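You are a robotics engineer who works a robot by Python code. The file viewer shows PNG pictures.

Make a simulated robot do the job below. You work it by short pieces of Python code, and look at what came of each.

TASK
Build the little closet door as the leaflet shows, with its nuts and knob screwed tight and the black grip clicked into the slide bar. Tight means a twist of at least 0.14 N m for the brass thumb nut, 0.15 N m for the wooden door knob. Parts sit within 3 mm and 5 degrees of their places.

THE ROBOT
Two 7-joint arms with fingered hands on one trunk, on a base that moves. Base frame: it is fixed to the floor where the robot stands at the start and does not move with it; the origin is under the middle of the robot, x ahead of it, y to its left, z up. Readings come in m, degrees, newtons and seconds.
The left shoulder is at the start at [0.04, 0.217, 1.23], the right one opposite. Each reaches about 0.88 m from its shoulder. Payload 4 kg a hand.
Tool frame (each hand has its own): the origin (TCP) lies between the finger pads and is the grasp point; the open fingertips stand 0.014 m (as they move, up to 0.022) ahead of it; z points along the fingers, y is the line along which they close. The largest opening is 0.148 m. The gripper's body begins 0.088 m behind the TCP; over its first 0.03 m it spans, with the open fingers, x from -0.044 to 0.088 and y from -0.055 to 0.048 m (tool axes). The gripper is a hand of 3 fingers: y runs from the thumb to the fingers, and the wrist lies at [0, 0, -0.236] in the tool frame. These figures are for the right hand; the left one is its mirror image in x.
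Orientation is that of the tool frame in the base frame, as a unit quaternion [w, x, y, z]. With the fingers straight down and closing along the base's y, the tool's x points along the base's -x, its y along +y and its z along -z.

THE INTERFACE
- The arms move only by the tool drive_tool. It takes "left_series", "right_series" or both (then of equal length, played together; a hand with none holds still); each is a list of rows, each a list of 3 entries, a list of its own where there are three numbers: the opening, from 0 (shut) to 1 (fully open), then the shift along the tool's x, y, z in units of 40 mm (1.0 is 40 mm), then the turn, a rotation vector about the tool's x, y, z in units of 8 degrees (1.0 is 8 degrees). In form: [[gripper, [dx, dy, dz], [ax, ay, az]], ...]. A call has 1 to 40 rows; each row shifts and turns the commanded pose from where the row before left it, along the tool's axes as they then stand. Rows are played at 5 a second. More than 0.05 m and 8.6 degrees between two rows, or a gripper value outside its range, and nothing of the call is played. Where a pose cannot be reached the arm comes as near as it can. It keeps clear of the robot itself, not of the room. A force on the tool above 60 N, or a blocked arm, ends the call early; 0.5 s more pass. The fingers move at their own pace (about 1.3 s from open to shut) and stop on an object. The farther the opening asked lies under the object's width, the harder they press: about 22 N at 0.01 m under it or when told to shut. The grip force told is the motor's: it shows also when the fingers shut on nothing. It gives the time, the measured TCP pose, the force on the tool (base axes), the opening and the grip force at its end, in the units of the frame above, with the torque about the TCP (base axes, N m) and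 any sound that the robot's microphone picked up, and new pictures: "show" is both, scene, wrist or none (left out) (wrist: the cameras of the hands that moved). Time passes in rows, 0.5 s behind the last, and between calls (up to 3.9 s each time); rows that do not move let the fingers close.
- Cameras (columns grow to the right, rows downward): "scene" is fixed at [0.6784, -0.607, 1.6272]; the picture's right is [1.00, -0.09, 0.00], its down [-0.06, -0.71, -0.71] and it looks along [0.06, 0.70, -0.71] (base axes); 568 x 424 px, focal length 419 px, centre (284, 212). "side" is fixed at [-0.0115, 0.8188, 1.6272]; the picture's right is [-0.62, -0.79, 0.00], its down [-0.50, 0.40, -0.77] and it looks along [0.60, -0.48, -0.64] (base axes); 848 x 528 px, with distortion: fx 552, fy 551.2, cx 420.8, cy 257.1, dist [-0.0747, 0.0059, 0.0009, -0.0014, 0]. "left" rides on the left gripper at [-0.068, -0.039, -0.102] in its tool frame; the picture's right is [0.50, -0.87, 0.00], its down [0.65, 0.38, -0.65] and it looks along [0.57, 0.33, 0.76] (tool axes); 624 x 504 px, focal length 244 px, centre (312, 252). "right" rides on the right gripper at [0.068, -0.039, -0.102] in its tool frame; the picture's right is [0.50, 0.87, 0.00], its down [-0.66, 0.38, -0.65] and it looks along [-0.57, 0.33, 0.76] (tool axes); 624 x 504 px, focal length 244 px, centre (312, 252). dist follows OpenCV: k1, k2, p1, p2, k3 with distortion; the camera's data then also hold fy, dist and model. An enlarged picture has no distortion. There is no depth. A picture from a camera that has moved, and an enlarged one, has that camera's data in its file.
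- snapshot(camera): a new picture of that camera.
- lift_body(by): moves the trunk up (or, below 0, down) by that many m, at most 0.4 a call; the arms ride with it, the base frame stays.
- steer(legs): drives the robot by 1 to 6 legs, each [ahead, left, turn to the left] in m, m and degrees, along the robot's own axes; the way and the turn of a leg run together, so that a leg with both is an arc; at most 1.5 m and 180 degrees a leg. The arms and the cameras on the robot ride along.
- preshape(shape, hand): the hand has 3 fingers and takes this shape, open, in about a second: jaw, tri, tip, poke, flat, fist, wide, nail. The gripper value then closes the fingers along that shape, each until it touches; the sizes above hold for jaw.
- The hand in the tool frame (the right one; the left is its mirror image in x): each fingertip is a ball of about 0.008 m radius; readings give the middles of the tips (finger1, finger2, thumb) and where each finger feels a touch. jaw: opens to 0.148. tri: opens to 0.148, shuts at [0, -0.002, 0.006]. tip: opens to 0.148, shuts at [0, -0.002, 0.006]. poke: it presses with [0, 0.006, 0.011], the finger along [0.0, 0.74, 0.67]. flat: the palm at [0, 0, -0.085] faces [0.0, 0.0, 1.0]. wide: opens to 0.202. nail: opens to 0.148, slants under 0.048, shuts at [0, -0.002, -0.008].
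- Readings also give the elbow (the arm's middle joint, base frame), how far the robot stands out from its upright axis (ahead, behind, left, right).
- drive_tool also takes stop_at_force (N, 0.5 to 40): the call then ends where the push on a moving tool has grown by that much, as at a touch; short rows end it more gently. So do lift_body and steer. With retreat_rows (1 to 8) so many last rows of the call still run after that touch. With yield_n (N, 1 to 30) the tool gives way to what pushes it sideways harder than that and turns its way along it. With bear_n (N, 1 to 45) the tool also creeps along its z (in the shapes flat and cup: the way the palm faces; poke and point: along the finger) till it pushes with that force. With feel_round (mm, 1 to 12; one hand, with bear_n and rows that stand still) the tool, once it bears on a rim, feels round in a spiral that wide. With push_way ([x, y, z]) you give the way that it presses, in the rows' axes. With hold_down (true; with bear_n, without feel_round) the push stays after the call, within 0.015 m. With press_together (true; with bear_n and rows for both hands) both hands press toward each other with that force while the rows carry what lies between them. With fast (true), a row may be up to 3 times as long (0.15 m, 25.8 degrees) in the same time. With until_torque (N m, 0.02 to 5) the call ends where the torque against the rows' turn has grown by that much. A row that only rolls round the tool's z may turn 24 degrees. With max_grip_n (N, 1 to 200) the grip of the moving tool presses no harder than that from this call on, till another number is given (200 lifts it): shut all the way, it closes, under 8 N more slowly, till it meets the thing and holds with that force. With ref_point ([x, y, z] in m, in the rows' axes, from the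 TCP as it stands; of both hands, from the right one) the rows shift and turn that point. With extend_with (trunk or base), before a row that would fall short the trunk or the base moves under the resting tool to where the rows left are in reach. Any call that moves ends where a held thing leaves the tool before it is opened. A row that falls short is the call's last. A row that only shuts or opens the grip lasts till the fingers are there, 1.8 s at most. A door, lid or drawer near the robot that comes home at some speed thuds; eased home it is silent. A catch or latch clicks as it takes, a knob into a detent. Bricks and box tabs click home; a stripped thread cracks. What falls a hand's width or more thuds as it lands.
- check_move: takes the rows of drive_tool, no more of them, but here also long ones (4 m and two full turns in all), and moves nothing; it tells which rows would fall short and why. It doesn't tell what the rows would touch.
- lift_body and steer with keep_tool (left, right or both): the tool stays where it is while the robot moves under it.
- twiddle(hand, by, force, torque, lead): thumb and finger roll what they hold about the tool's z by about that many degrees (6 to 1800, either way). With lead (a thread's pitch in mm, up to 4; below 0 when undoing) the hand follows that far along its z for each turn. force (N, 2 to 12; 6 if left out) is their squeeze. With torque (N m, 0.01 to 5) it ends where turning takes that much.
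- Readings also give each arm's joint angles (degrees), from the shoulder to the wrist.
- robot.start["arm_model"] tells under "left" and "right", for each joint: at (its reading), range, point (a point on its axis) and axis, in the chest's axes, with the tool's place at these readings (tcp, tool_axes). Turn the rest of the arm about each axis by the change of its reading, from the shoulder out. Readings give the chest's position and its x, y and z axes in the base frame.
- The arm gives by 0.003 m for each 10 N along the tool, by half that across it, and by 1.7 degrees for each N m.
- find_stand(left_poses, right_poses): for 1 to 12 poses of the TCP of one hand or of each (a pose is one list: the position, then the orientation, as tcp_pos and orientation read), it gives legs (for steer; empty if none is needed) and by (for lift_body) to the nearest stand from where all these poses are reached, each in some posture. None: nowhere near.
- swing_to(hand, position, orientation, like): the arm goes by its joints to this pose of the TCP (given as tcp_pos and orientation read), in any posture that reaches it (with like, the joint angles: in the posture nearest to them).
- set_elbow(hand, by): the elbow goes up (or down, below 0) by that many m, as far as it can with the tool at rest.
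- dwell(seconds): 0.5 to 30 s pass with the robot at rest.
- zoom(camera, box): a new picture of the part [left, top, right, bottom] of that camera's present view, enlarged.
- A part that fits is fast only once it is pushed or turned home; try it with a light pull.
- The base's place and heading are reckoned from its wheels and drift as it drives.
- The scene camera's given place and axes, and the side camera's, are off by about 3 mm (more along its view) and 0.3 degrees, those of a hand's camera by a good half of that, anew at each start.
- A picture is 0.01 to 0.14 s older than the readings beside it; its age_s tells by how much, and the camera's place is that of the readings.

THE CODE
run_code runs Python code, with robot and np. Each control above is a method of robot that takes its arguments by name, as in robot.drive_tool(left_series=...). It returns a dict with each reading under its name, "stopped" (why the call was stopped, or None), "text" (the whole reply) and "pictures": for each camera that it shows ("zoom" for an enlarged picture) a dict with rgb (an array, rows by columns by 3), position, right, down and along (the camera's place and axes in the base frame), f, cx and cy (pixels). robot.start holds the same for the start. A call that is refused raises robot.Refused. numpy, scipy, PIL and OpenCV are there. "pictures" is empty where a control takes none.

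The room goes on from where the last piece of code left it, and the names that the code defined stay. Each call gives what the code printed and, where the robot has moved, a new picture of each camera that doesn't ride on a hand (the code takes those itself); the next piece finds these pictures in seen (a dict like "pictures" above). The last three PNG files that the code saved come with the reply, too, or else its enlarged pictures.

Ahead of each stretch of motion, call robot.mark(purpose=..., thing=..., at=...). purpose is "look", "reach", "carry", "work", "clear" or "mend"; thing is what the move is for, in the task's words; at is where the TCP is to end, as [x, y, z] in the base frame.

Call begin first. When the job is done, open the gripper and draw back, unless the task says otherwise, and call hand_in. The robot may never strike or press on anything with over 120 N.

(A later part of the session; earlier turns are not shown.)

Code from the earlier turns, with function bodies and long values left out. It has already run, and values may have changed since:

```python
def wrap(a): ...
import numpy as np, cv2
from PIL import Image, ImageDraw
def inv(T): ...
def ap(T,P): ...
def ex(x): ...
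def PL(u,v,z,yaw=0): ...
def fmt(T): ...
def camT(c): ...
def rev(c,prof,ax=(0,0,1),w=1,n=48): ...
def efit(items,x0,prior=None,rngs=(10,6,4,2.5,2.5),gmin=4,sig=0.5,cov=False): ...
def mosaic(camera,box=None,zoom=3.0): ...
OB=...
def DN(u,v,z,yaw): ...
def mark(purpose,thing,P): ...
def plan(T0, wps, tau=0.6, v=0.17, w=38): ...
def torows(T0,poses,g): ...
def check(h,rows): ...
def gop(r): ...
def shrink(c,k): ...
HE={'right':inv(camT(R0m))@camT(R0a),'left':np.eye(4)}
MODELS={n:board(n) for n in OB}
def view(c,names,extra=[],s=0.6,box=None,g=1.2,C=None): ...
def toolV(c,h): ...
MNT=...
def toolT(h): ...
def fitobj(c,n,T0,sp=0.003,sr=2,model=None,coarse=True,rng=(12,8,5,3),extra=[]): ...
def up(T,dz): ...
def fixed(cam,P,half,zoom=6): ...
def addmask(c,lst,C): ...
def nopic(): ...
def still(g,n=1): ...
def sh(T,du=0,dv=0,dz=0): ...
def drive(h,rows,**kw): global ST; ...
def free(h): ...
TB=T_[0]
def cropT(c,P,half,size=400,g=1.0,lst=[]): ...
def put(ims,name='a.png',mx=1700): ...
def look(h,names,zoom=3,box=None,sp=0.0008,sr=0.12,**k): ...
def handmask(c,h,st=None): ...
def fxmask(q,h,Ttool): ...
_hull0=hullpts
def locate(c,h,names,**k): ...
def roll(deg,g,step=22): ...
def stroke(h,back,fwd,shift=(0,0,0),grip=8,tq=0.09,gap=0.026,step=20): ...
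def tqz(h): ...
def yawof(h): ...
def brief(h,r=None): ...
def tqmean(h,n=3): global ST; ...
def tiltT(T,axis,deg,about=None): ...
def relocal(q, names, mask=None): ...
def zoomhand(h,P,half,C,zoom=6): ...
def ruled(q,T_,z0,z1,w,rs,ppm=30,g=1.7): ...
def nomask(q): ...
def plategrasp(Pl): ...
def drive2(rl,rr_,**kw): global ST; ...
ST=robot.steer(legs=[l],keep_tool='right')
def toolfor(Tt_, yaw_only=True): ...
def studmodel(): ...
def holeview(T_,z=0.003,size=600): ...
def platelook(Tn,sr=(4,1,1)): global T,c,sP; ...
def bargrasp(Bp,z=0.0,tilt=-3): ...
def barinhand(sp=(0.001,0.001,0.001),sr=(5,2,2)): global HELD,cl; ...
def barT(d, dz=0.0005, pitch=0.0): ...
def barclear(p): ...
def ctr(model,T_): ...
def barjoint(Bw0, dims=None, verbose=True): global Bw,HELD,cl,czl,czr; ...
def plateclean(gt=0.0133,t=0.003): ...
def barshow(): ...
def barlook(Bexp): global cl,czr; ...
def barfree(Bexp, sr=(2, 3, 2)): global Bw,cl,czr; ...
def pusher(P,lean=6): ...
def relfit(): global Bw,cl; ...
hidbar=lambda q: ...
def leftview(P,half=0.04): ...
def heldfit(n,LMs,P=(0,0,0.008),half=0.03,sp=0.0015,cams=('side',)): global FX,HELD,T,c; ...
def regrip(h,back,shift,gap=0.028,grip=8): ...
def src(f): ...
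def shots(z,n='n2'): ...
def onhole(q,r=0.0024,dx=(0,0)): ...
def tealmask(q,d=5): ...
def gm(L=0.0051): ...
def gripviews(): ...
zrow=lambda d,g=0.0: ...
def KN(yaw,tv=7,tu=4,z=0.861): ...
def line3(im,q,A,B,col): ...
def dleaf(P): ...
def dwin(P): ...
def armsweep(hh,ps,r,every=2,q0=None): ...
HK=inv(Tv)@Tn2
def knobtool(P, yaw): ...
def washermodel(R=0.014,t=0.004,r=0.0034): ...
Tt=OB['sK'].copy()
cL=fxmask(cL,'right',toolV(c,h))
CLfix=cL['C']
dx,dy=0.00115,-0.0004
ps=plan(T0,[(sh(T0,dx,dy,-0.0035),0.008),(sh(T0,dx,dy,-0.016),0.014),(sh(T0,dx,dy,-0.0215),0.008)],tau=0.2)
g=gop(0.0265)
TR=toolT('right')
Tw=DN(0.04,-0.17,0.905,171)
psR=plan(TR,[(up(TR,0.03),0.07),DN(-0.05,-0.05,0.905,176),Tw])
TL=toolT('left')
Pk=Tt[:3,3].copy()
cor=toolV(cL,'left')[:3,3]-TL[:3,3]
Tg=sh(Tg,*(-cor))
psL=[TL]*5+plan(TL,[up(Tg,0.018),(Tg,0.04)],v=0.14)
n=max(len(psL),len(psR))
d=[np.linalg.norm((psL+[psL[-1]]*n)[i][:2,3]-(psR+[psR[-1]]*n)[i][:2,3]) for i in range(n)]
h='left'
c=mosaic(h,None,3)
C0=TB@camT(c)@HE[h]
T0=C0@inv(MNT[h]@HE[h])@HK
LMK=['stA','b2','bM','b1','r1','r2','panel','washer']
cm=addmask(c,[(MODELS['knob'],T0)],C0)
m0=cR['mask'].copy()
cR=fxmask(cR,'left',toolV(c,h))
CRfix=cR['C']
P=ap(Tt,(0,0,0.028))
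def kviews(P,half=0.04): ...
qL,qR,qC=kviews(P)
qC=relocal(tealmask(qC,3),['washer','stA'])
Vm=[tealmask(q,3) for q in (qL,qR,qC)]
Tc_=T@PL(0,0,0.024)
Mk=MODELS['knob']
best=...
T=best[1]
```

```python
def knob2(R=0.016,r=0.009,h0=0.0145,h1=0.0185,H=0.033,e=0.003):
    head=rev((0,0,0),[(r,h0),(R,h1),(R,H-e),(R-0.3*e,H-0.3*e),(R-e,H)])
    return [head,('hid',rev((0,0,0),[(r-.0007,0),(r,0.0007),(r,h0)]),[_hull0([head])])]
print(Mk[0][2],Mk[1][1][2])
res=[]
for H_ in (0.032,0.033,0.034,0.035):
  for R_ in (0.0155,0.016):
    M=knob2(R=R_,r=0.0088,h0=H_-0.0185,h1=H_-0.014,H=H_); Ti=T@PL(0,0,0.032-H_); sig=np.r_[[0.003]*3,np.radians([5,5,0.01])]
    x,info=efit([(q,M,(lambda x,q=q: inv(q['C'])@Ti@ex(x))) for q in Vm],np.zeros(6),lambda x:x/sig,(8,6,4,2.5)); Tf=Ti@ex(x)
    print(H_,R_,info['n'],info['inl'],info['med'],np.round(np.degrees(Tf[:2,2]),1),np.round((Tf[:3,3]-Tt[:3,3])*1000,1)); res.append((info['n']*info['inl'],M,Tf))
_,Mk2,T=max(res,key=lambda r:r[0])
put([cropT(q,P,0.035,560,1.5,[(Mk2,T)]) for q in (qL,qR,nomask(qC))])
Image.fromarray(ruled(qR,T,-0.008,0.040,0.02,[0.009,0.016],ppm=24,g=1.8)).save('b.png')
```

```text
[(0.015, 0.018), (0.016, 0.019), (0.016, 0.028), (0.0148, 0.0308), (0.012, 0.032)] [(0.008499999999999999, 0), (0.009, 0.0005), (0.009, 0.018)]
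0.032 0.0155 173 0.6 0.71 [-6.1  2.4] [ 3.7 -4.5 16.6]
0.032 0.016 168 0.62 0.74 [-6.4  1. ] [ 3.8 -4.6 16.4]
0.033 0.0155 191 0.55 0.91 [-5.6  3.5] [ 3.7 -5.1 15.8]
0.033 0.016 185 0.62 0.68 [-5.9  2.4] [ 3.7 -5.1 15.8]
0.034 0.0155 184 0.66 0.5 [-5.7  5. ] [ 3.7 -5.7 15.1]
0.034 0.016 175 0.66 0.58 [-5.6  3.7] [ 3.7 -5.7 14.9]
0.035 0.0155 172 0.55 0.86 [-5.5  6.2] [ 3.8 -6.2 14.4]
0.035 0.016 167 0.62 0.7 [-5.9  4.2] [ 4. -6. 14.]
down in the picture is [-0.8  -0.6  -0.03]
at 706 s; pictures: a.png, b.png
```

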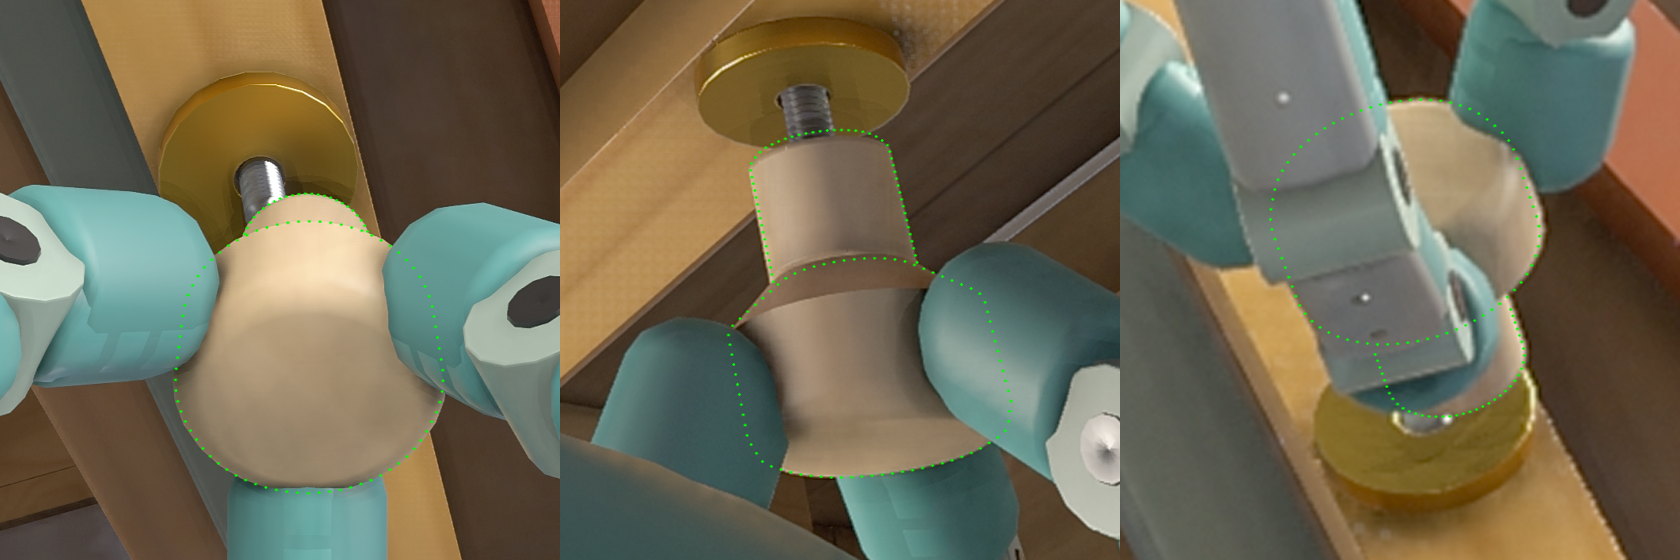

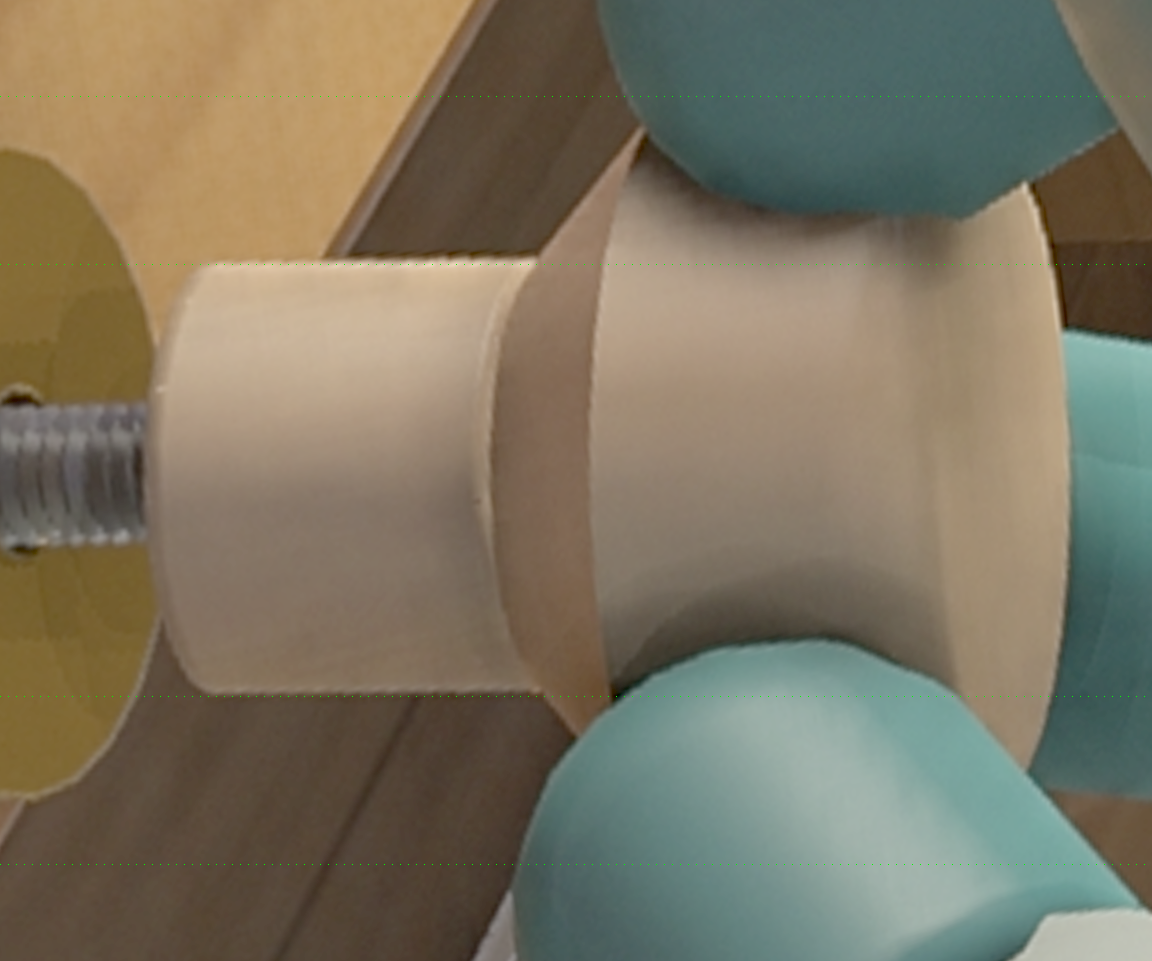

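```python
MODELS['knob']=Mk2=knob2(R=0.0156,r=0.0089,h0=0.0155,h1=0.020,H=0.034); free(h); Tv=toolV(c,h); HK=inv(Tv)@T; print(fmt(HK))
Pk=Tt[:3,3].copy(); Pk[2]+=0.0185; Tg=knobtool(Pk,197); print(fmt(Tg))
ps=plan(Tv,[(up(Tv,0.003),0.01),(Tg,0.015)],tau=0.4,w=12); drive(h,torows(Tv,ps,0.0))
def knobfit(T0,sr=3):
    global c,T,HK,qL,qR,qC
    c=mosaic(h,None,3); handmask(c,h); C0=TB@camT(c)@HE[h]
    cm=addmask(c,[(MODELS['knob'],T0)],C0); locate(cm,h,LMK,sp=0.0015,sr=0.2); c['C']=cm['C']
    P=ap(T0,(0,0,0.01)); qL,qR,qC=kviews(P); qC['C']=CSK; Vm=[tealmask(q,3) for q in (qL,qR,qC)]; sig=np.r_[[0.002]*3,np.radians([sr,sr,0.01])]
    x,info=efit([(q,MODELS['knob'],(lambda x,q=q: inv(q['C'])@T0@ex(x))) for q in Vm],np.zeros(6),lambda x:x/sig,(12,8,6,4,2.5)); T=T0@ex(x); HK=inv(toolV(c,h))@T
    print('knob',info['n'],info['inl'],info['med'],'tilt',np.round(np.degrees(T[:2,2]),1),'foot off stile point',np.round((T[:3,3]-Tt[:3,3])*1000,2),'in tool',np.round(HK[:3,3]*1000,1))
    put([cropT(q,P,0.035,560,1.5,[(MODELS['knob'],T),(MODELS['sK'],OB['sK']),(MODELS['washer'],Tt)]) for q in (qL,qR,qC)])
CSK=qC['C']; knobfit(Tg@HK)
```

```text
[-0.45 -0.25 34.68]mm yaw 29.82 ry -0.62 rx 179.64
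[-105.61 -0.55 905.90]mm yaw -73.00 ry -0.72 rx -180.00
l t=707  | TCP [-106.3   -1.1  905.1] yaw -163.6 z [ 0.01 -0.01] | F [ 0.3 -0.4  0.2] M [-0.02  0.04  0.  ] | gap 0.0263 gf 7.9 | q [96, 16, -84, 115, -120, 116, 75]
    left_touch: [[-0.0126, 0.008, 0.0066], [0.0137, 0.0076, 0.0066], [0.0004, -0.0152, 0.0049]]
locate: cam shift [ 0.28  2.17 -0.37] rot [-0.08  0.01  0.05] n 459 inl 0.73 med 0.53 sd [0.12 0.13 0.09] [0.037 0.034 0.031]
knob 186 0.55 0.86 tilt [ 0.1 -0.3] foot off stile point [-0.38 -0.87 18.59] in tool [-0.2 -0.2 35.1]
at 707 s; pictures: scene, side, a.png
```

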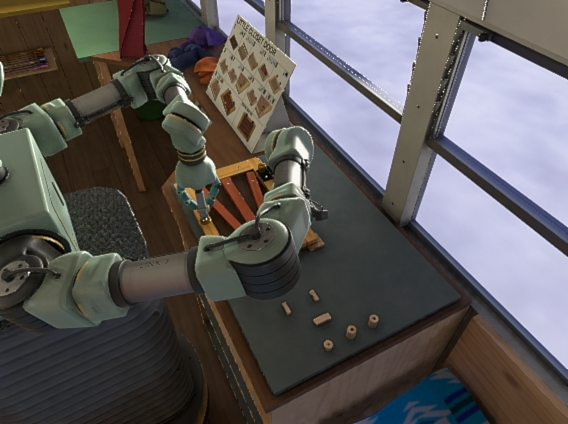

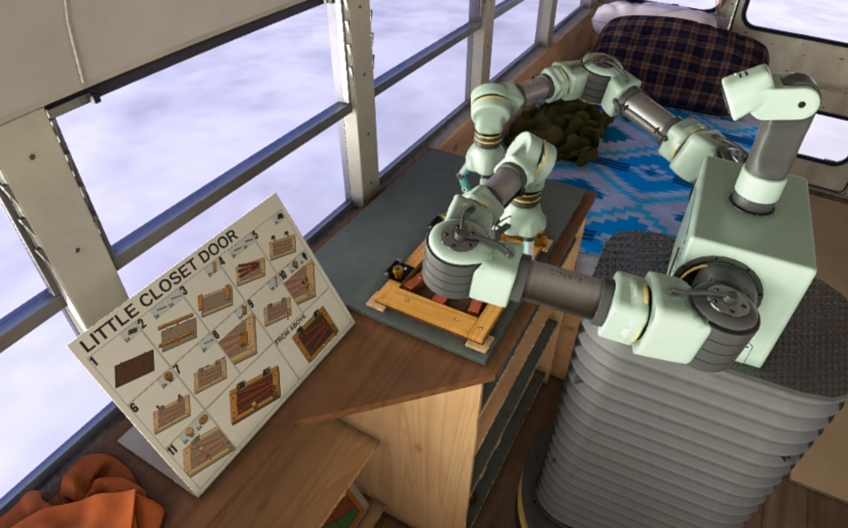

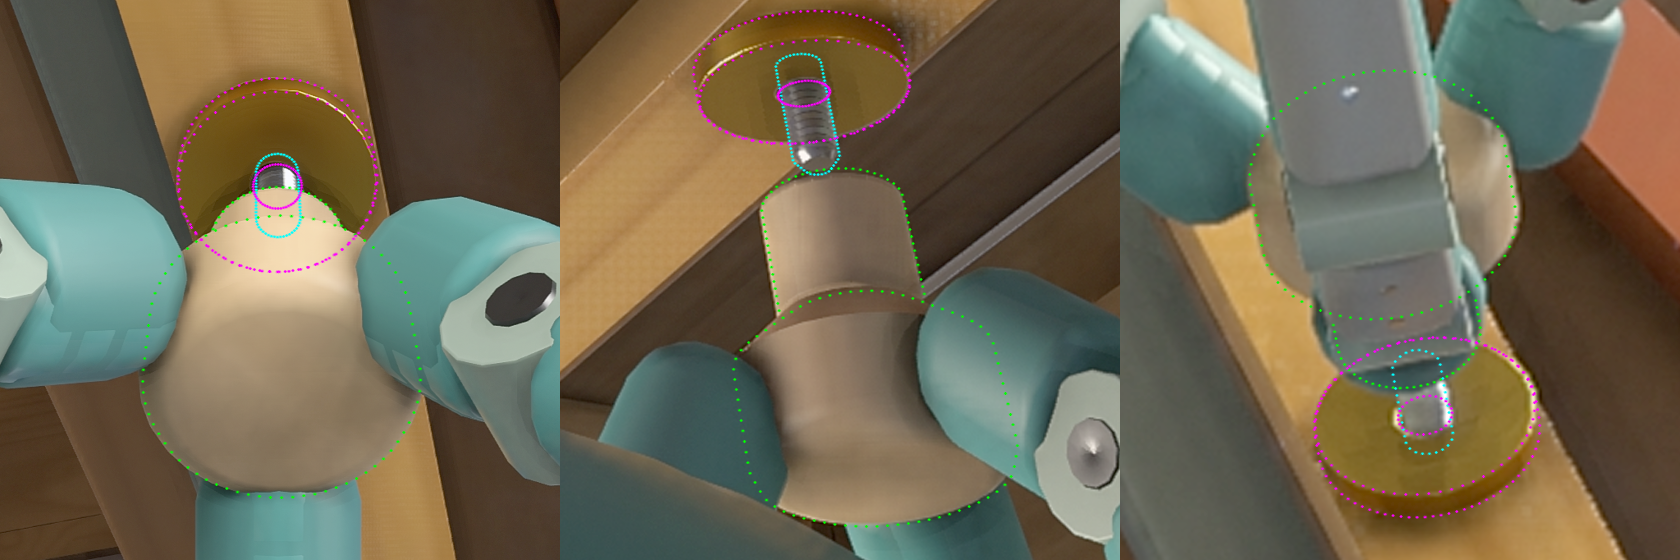

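```python
free(h); T0=toolT(h); dx,dy=0.0004,0.0008
ps=plan(T0,[(sh(T0,dx,dy,-0.003),0.008),(sh(T0,dx,dy,-0.0145),0.009)],tau=0.2)
mark('carry','wooden door knob',ps[-1][:3,3]); drive(h,torows(T0,ps,0.0),stop_at_force=2.5); print(ST[h+'_fingertips'])
d=toolT(h)[2,3]-T0[2,3]; print('went down',d); knobfit(sh(T,dx,dy,d+0.0005),2)
```

```text
l t=710 stopped in row 10 (left hand): the force on the tool changed by as muc | TCP [-105.2   -0.6  892.7] yaw -163.5 z [ 0.   -0.01] | F [-2.  -0.4  1.5] M [ 0.   -0.04  0.04] | gap 0.0267 gf 8.9 | q [95, 16, -84, 115, -122, 115, 76]
    left_touch: [[-0.0125, 0.0076, 0.0053], [0.0131, 0.0085, 0.0058], [-0.0009, -0.015, 0.0053]]
[[-0.0175, 0.0107, 0.0057], [0.0155, 0.0101, 0.0051], [0.0004, -0.018, 0.0047]]
went down -0.012297230148669014
locate: cam shift [ 1.59 -0.55  0.02] rot [-0.05  0.13  0.04] n 456 inl 0.7 med 0.6 sd [0.1  0.11 0.08] [0.03  0.03  0.028]
knob 186 0.6 0.69 tilt [-0.  -0.5] foot off stile point [-0.1  -0.08  7.05] in tool [-0.4 -0.  34.7]
at 710 s; pictures: scene, side, a.png
```

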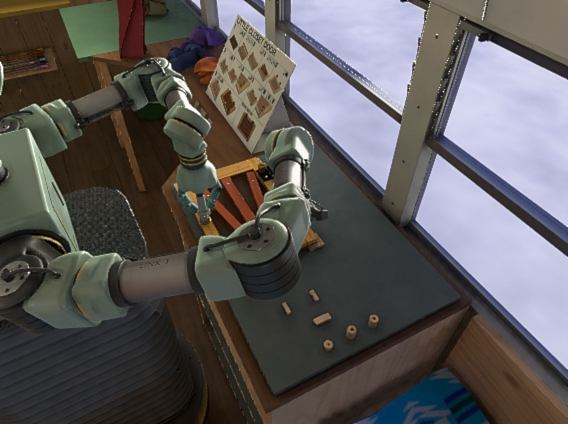

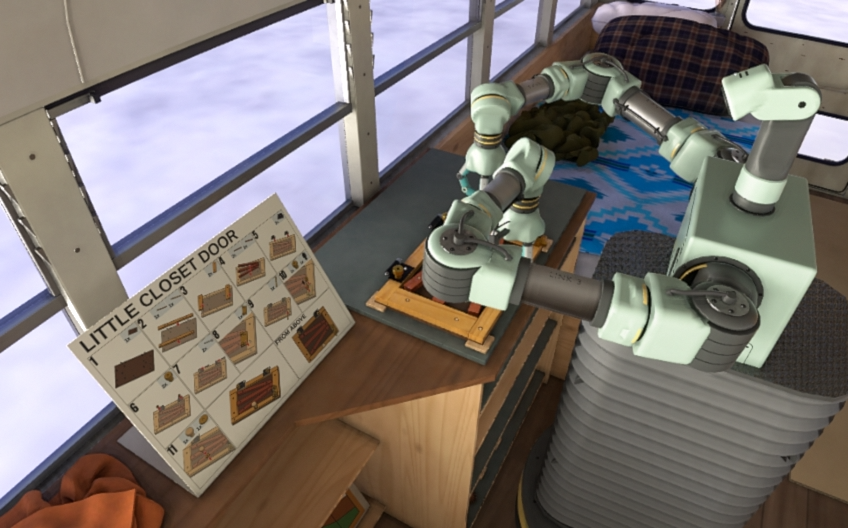

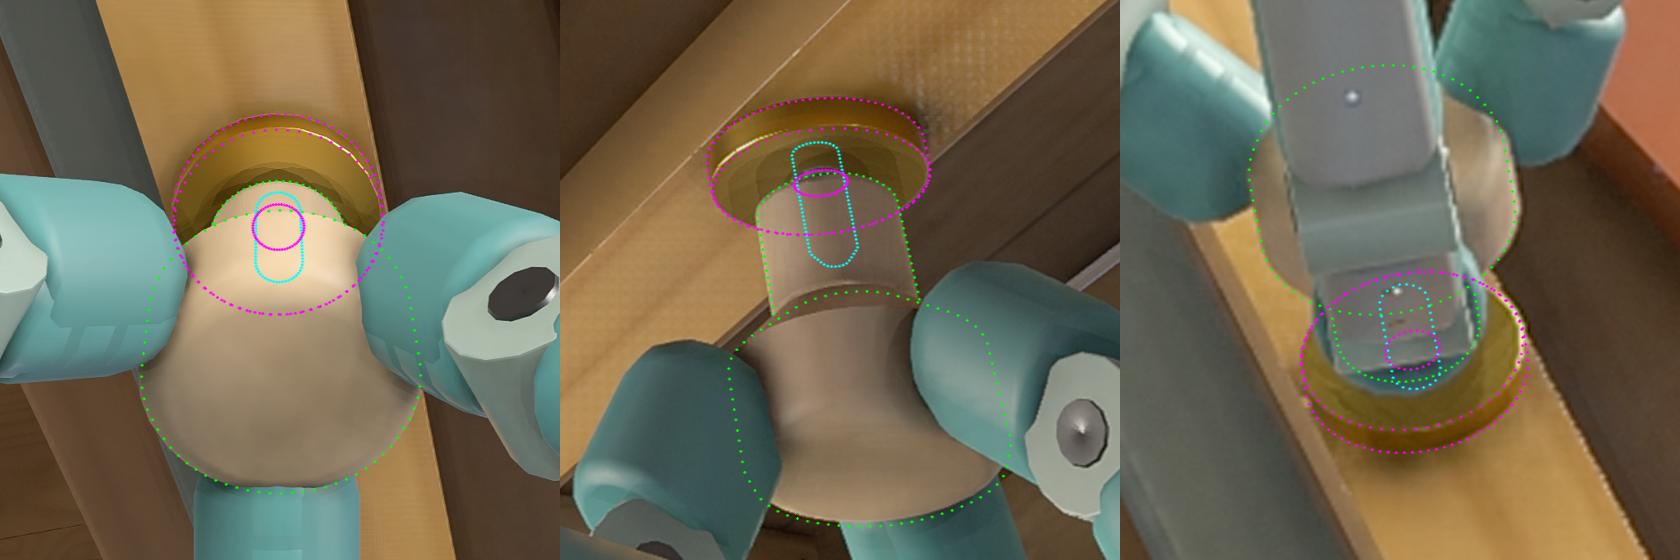

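```python
mark('work','wooden door knob',toolT(h)[:3,3])
rows=roll(205,0.0,20); k=check(h,rows); assert 'every row is in reach' in k['text']
drive(h,rows,bear_n=2,ref_point=[-0.0004,0.0001,0]); print(ST[h+'_fingertips'])
knobfit(sh(T,0,0,-0.0005),1); Tv=toolV(c,h); print(fmt(Tv))
```

```text
check: every row is in reach
left fingertips at the last pose, as now bent (base frame): [[0.557, 0.125, 0.891], [0.548, 0.157, 0.89], [0.525, 0.135, 0.89]]
l t=713  | TCP [-105.2   -0.8  893.3] yaw -8.5 z [-0.   -0.01] | F [ 1.3 -3.6  0.6] M [0.   0.03 0.  ] | gap 0.0276 gf 10.4 | q [110, 15, -103, 115, -101, 89, -122]
    left_touch: [[-0.0126, 0.0079, 0.0063], [0.0124, 0.007, 0.0049], [0.0001, -0.015, 0.0048]]
[[-0.0175, 0.0107, 0.0057], [0.0163, 0.0089, 0.0048], [-0.0006, -0.0177, 0.004]]
locate: cam shift [0.62 1.58 0.34] rot [ 0.11 -0.13  0.02] n 677 inl 0.83 med 0.32 sd [0.1  0.1  0.05] [0.022 0.025 0.016]
knob 183 0.77 0.43 tilt [0.6 0. ] foot off stile point [-0.    0.19  6.12] in tool [-0.1 -0.3 34.9]
[-105.12 0.06 893.73]mm yaw 81.40 ry 0.49 rx 179.89
at 713 s; pictures: scene, side, a.png
```

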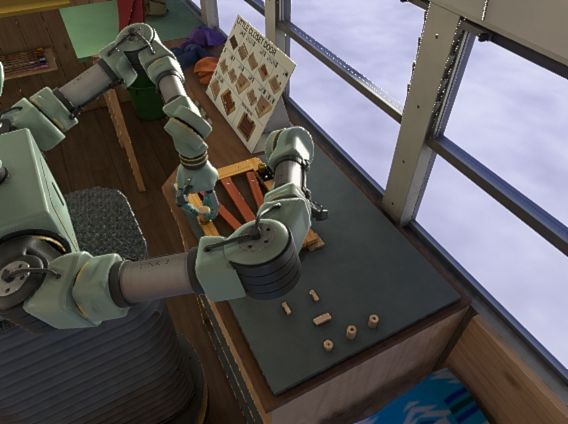

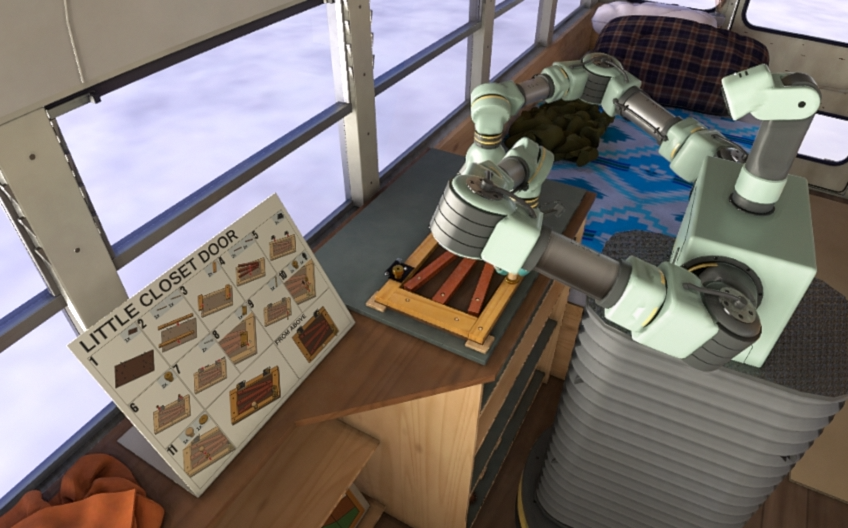

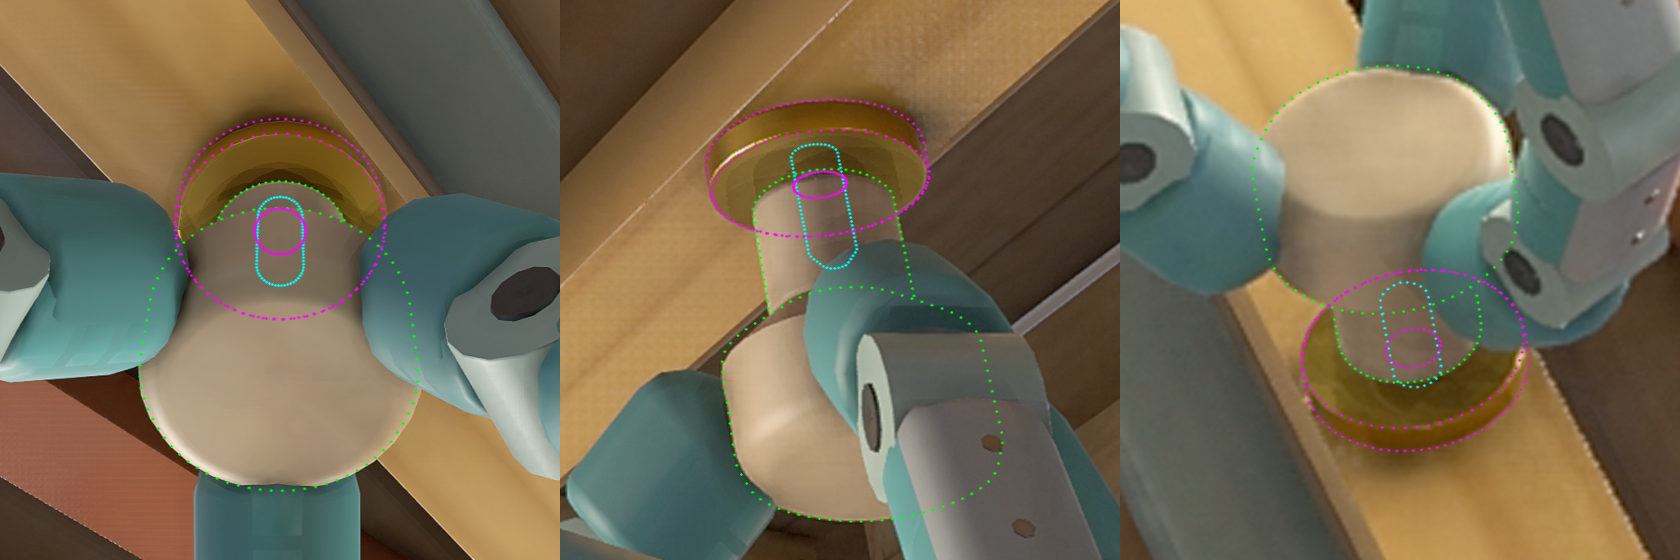

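```python
for i in range(4):
    a,s_=stroke(h,255,255,(0,-0.0006,-0.0052) if i==0 else (0,0,0),gap=0.040,grip=8,tq=0.09)
    knobfit(sh(T,0,0,-0.001*a/360),1); print(fmt(toolV(c,h)))
    if s_: break
```

```text
l t=719  | TCP [-105.2    0.7  886.3] yaw -113.6 z [ 0.   -0.01] | F [-1.  -0.8  0.2] M [ 0.03  0.01 -0.03] | gap 0.0267 gf 8.2 | q [90, 16, -80, 115, -129, 122, 122]
    left_touch: [[-0.0143, 0.0092, 0.0071], [0.0143, 0.0077, 0.0065], [0.0, -0.0152, 0.0061]]
l t=723  | TCP [-105.4   -0.1  887.4] yaw -8.8 z [ 0.   -0.01] | F [-1.1 -3.9 -0.6] M [-0.03 -0.03 -0.01] | gap 0.0276 gf 8.3 | q [110, 15, -104, 115, -102, 88, -121]
    left_touch: [[-0.014, 0.0076, 0.0073], [0.0138, 0.0077, 0.006], [0.0002, -0.0147, 0.0064]]
turned 255 elbow [-0.123  0.275  1.19 ]
locate: cam shift [0.34 1.13 0.02] rot [ 0.03 -0.18  0.03] n 637 inl 0.83 med 0.31 sd [0.1  0.1  0.06] [0.024 0.025 0.016]
knob 201 0.72 0.51 tilt [0.4 0.3] foot off stile point [0.03 0.21 5.46] in tool [-0.3  0.5 29.5]
[-105.91 0.42 887.63]mm yaw 81.34 ry 0.49 rx 179.70
l t=728  | TCP [-104.5    0.3  886.1] yaw -113.5 z [ 0.   -0.01] | F [-1.8 -1.2  0.3] M [-0.01  0.01 -0.03] | gap 0.0263 gf 7.8 | q [90, 16, -81, 115, -128, 121, 122]
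    left_touch: [[-0.0138, 0.0077, 0.0064], [0.0146, 0.0083, 0.0069], [0.0003, -0.0139, 0.0063]]
l t=731  | TCP [-106.2   -0.3  887.7] yaw -8.9 z [-0.   -0.01] | F [-0.2 -3.6  0.2] M [-0.03  0.03  0.02] | gap 0.0266 gf 8.4 | q [110, 15, -105, 115, -101, 87, -120]
    left_touch: [[-0.0136, 0.0077, 0.0064], [0.014, 0.0084, 0.0065], [-0.0001, -0.0148, 0.0061]]
turned 255 elbow [-0.123  0.276  1.201]
locate: cam shift [0.26 0.45 0.7 ] rot [-0.01 -0.09  0.07] n 642 inl 0.83 med 0.3 sd [0.1  0.1  0.05] [0.023 0.025 0.016]
knob 188 0.66 0.58 tilt [-0.   0.5] foot off stile point [-0.02  0.09  4.97] in tool [-0.2  0.5 30.3]
[-105.92 0.21 887.94]mm yaw 81.19 ry 0.52 rx 179.77
l t=737  | TCP [-105.6    1.6  886.9] yaw -113.5 z [ 0. -0.] | F [-0.  -0.3 -0.2] M [-0.02  0.03 -0.01] | gap 0.0263 gf 5.4 | q [92, 16, -83, 115, -125, 118, 124]
    left_touch: [[-0.0137, 0.0082, 0.0069], [0.0151, 0.0075, 0.0067], [-0.0007, -0.014, 0.007]]
l t=741  | TCP [-104.3   -0.5  887.3] yaw -8.5 z [-0.   -0.01] | F [-0.8 -3.5  0.2] M [ 0.01 -0.03  0.03] | gap 0.0271 gf 8.3 | q [111, 15, -106, 115, -100, 86, -120]
    left_touch: [[-0.0145, 0.0082, 0.0059], [0.0142, 0.0074, 0.0068], [-0.0005, -0.0143, 0.0055]]
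turned 255 elbow [-0.125  0.269  1.201]
locate: cam shift [-0.84  0.97  0.59] rot [ 0.15 -0.13  0.12] n 645 inl 0.83 med 0.29 sd [0.09 0.1  0.06] [0.023 0.025 0.016]
knob 187 0.67 0.65 tilt [-0.2  0.7] foot off stile point [0.02 0.07 4.21] in tool [-0.5  0.8 30.7]
[-105.99 0.52 887.60]mm yaw 81.50 ry 0.58 rx 180.00
l t=746  | TCP [-105.7    0.7  887.5] yaw -113.7 z [ 0.   -0.01] | F [-0.1  0.2  0.4] M [0.02 0.   0.01] | gap 0.0259 gf 8.0 | q [92, 16, -84, 115, -124, 116, 125]
    left_touch: [[-0.0142, 0.0078, 0.0065], [0.0143, 0.0089, 0.0073], [-0.0001, -0.0142, 0.0057]]
l t=749  | TCP [-106.4    0.5  886.1] yaw -8.5 z [ 0.   -0.01] | F [-1.4 -2.3 -0.5] M [-0.02  0.01  0.01] | gap 0.0266 gf 7.6 | q [111, 14, -106, 115, -101, 85, -120]
    left_touch: [[-0.0147, 0.0081, 0.0066], [0.0136, 0.0077, 0.0076], [-0.0001, -0.0154, 0.006]]
turned 255 elbow [-0.124  0.274  1.202]
locate: cam shift [ 0.46  1.14 -1.36] rot [ 0.04 -0.12  0.19] n 644 inl 0.83 med 0.31 sd [0.09 0.1  0.06] [0.022 0.025 0.016]
knob 190 0.63 0.7 tilt [-0.1  0.6] foot off stile point [0.02 0.14 3.49] in tool [-0.6  1.  31.3]
[-106.25 0.69 887.44]mm yaw 81.56 ry 0.41 rx 179.86
at 749 s; pictures: scene, side, a.png
```

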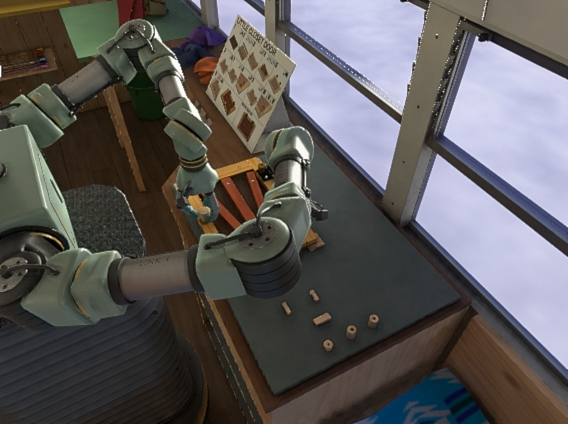

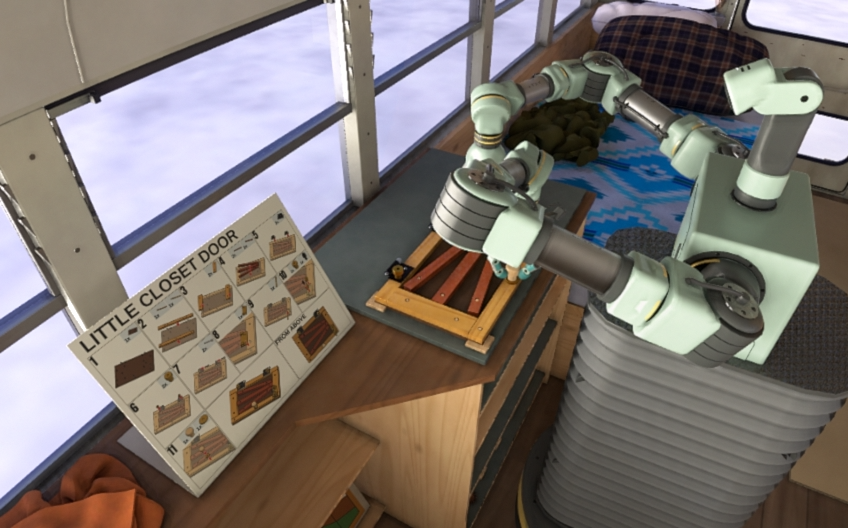

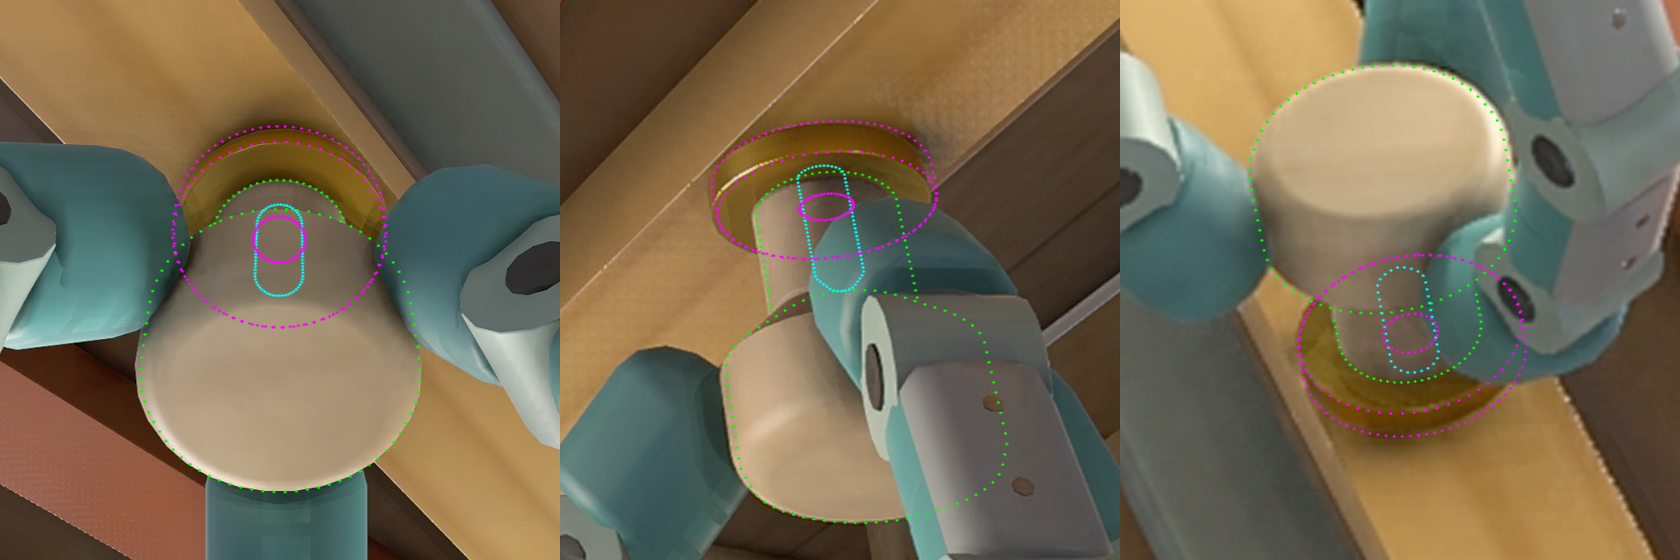

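```python
a,s_=stroke(h,255,255,(0.0002,-0.0008,0),gap=0.040,grip=8,tq=0.08,step=16)
knobfit(sh(T,0,0,-0.001*a/360),1); print(fmt(toolV(c,h)))
Image.fromarray(ruled(qR,Tt,-0.006,0.030,0.018,[0.009,0.014],ppm=26,g=1.8)).save('b.png')
```

```text
l t=754  | TCP [-104.2   -0.1  886.1] yaw -113.6 z [ 0.01 -0.  ] | F [ 1.  -0.4  1.3] M [ 0.   -0.02 -0.01] | gap 0.0266 gf 5.5 | q [93, 16, -84, 115, -124, 116, 125]
    left_touch: [[-0.0146, 0.0082, 0.0071], [0.0132, 0.0082, 0.0071], [0.0, -0.0151, 0.007]]
l t=758  | TCP [-104.6    0.2  885.9] yaw -8.8 z [-0.   -0.01] | F [-0.5 -0.1  1.2] M [0.01 0.03 0.07] | gap 0.0275 gf 7.6 | q [111, 14, -106, 115, -100, 85, -120]
    left_touch: [[-0.0144, 0.0077, 0.0062], [0.0134, 0.0083, 0.0061], [0.0004, -0.0154, 0.0063]]
turned 255 elbow [-0.123  0.27   1.201]
locate: cam shift [0.05 0.48 0.28] rot [ 0.11 -0.02  0.21] n 648 inl 0.84 med 0.3 sd [0.1  0.1  0.05] [0.022 0.025 0.016]
knob 196 0.6 0.84 tilt [-0.3  0.6] foot off stile point [0.08 0.17 2.69] in tool [-0.5  0.2 32. ]
[-105.38 0.58 887.44]mm yaw 81.38 ry 0.57 rx 179.95
down in the picture is [-0.81 -0.58 -0.  ]
at 758 s; pictures: scene, side, a.png, b.png
```

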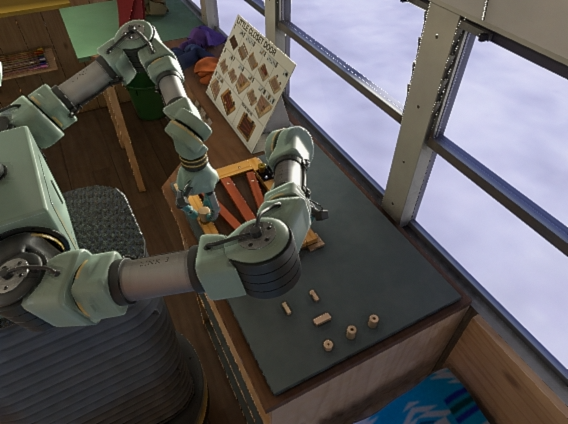

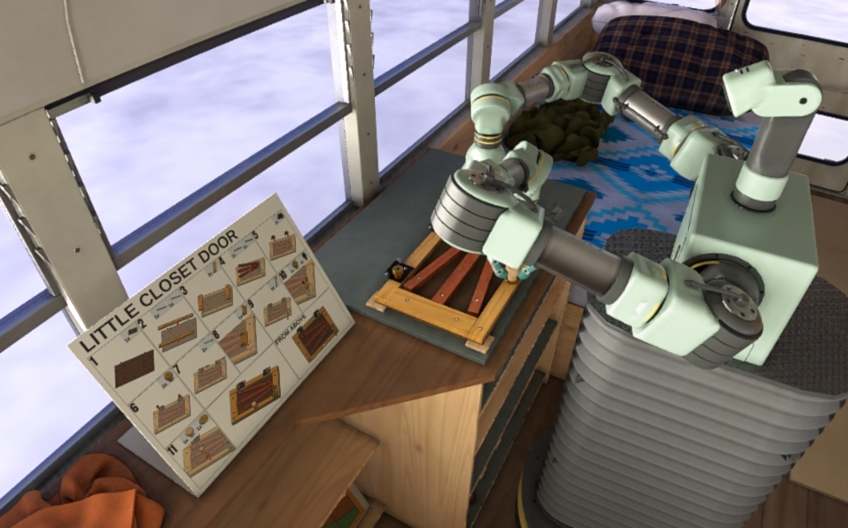

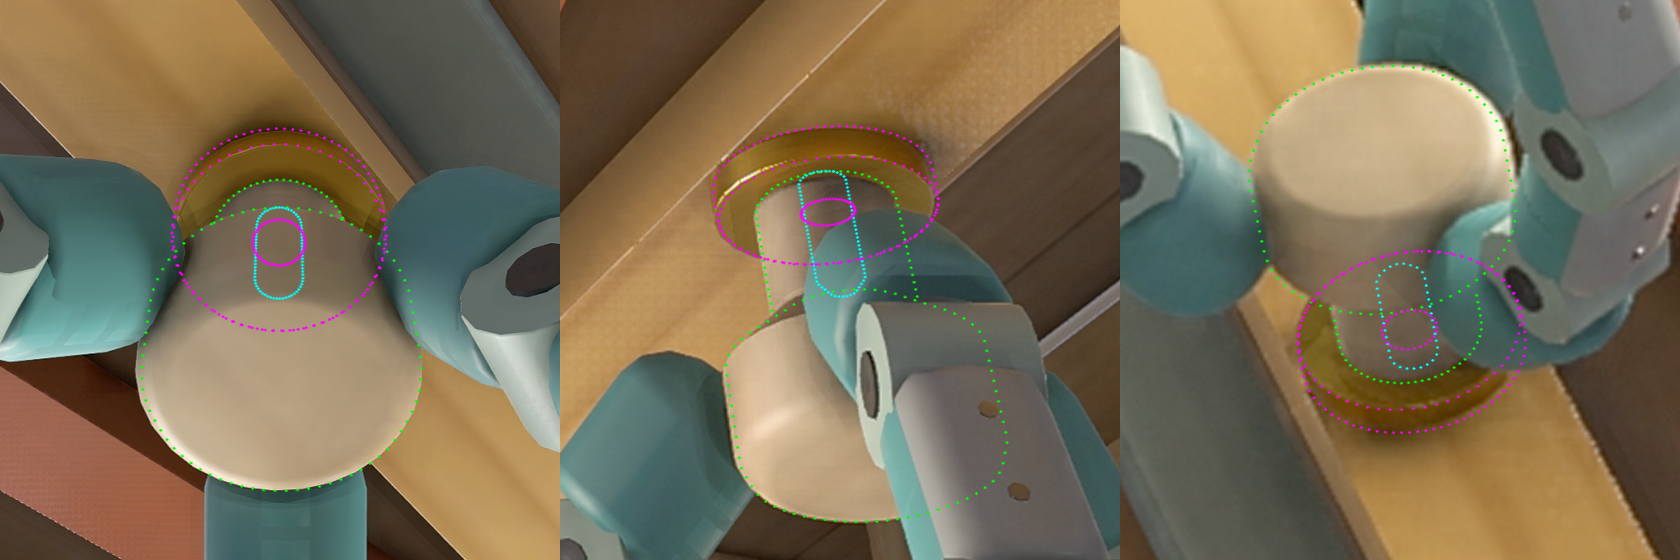

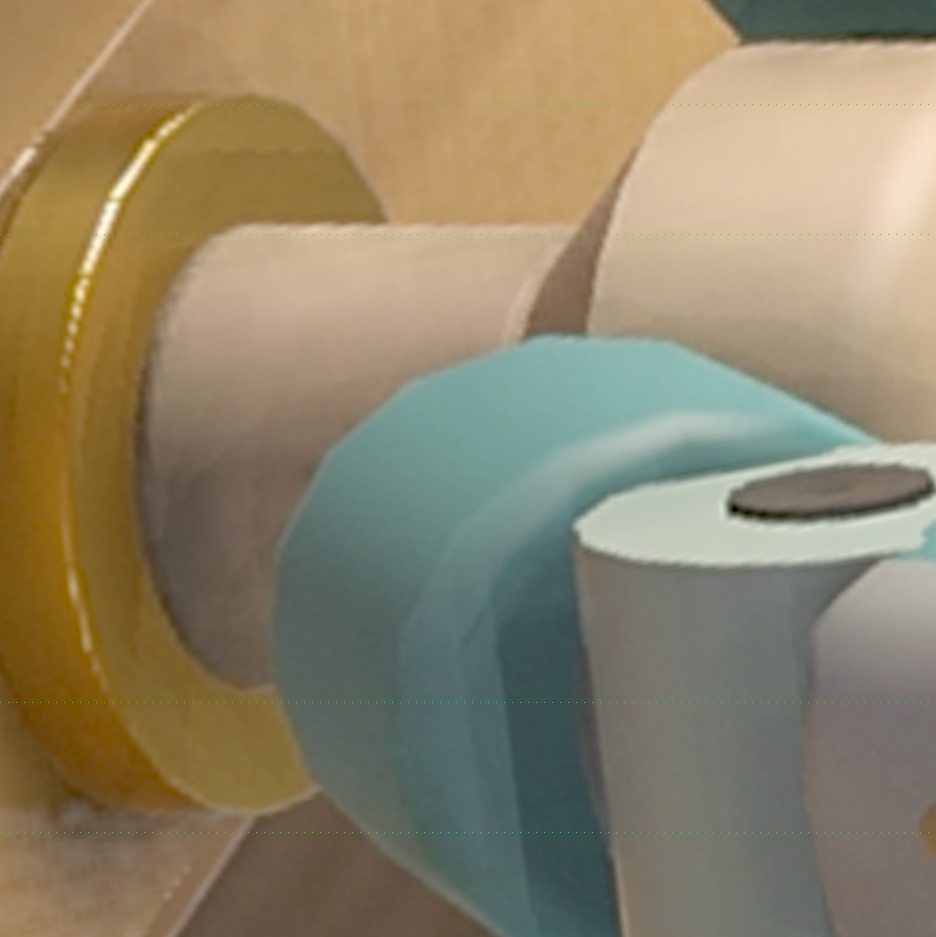

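```python
regrip(h,100,(0,0,-0.0005),gap=0.040,grip=200)
y0=yawof(h); t0=-tqz(h); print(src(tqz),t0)
drive(h,[[0.0,[0,0,0],[0,0,3.5/8]]]*24,until_torque=0.2); print('turned %.0f'%wrap(y0-yawof(h))); print(tqmean(h,4)); brief(h)
knobfit(T,1)
```

```text
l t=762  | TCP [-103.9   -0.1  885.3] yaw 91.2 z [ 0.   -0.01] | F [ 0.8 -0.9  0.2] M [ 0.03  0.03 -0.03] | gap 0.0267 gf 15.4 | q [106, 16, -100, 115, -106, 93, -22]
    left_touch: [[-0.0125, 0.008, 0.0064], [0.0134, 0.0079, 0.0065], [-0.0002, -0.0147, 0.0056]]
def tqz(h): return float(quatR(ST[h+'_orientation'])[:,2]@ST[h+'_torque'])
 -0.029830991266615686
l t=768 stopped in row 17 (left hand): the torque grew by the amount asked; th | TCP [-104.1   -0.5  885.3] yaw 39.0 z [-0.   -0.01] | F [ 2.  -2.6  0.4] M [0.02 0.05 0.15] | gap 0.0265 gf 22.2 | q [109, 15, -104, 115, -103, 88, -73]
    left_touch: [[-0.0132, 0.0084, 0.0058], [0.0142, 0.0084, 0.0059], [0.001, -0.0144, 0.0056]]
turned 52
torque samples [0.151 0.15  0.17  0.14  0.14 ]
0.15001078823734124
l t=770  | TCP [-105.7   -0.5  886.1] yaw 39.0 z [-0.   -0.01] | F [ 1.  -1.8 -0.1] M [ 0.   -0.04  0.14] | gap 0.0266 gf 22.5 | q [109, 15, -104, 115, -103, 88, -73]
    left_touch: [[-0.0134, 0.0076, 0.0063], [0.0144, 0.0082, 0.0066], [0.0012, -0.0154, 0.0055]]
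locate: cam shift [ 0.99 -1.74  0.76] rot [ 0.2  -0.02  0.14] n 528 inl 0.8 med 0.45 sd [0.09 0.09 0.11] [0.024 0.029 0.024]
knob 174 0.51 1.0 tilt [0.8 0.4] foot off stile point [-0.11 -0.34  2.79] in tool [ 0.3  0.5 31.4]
at 771 s; pictures: scene, side, a.png
```

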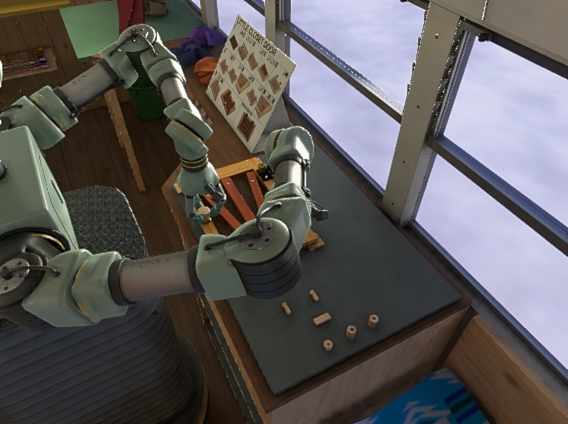

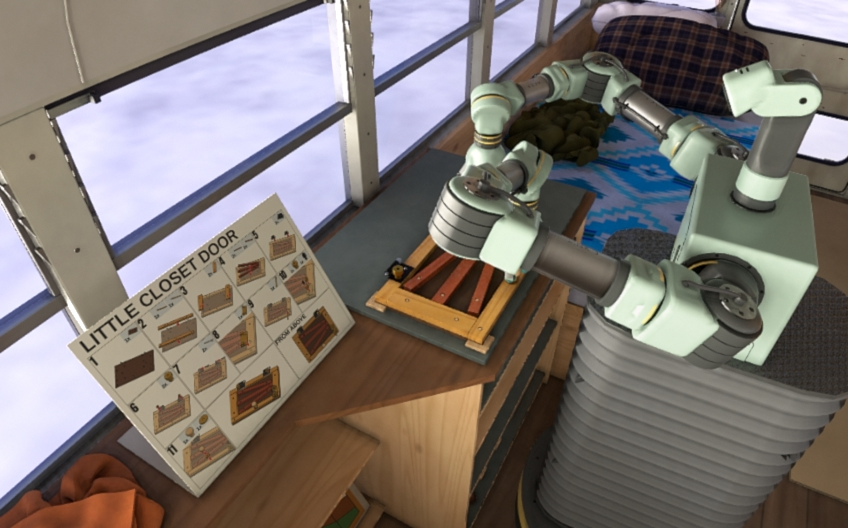

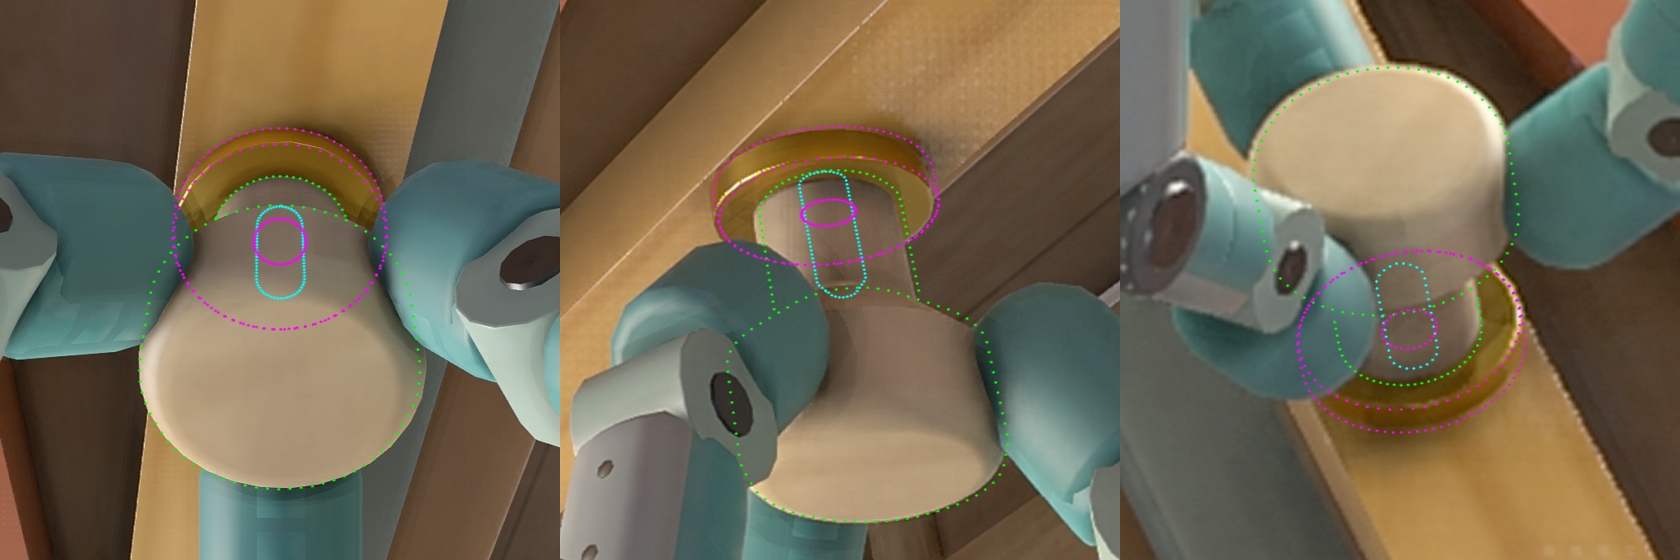

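```python
y0=yawof(h)
drive(h,[[0.0,[0,0,0],[0,0,3/8]]]*11,until_torque=0.11); print('turned %.0f'%wrap(y0-yawof(h))); print(tqmean(h,4)); brief(h); nopic()
```

```text
l t=772 stopped in row 4 (left hand): the torque grew by the amount asked; the | TCP [-105.6   -0.8  886.1] yaw 30.3 z [-0.01 -0.01] | F [-0.  -0.1  0.7] M [0.07 0.03 0.22] | gap 0.0266 gf 21.9 | q [109, 15, -104, 115, -102, 88, -82]
    left_touch: [[-0.0118, 0.0075, 0.007], [0.0136, 0.0086, 0.0061], [0.0018, -0.0145, 0.0066]]
turned 9
torque samples [0.221 0.21  0.211 0.23  0.25 ]
0.22438032430336152
l t=774  | TCP [-105.6   -0.8  886.1] yaw 30.3 z [-0.01 -0.01] | F [-0.8 -0.2  0.4] M [0.04 0.02 0.25] | gap 0.0267 gf 22.3 | q [109, 15, -104, 114, -102, 88, -82]
    left_touch: [[-0.0114, 0.0084, 0.0058], [0.0141, 0.008, 0.0056], [0.0008, -0.0151, 0.0066]]
at 774 s; pictures: scene, side, z.png
```

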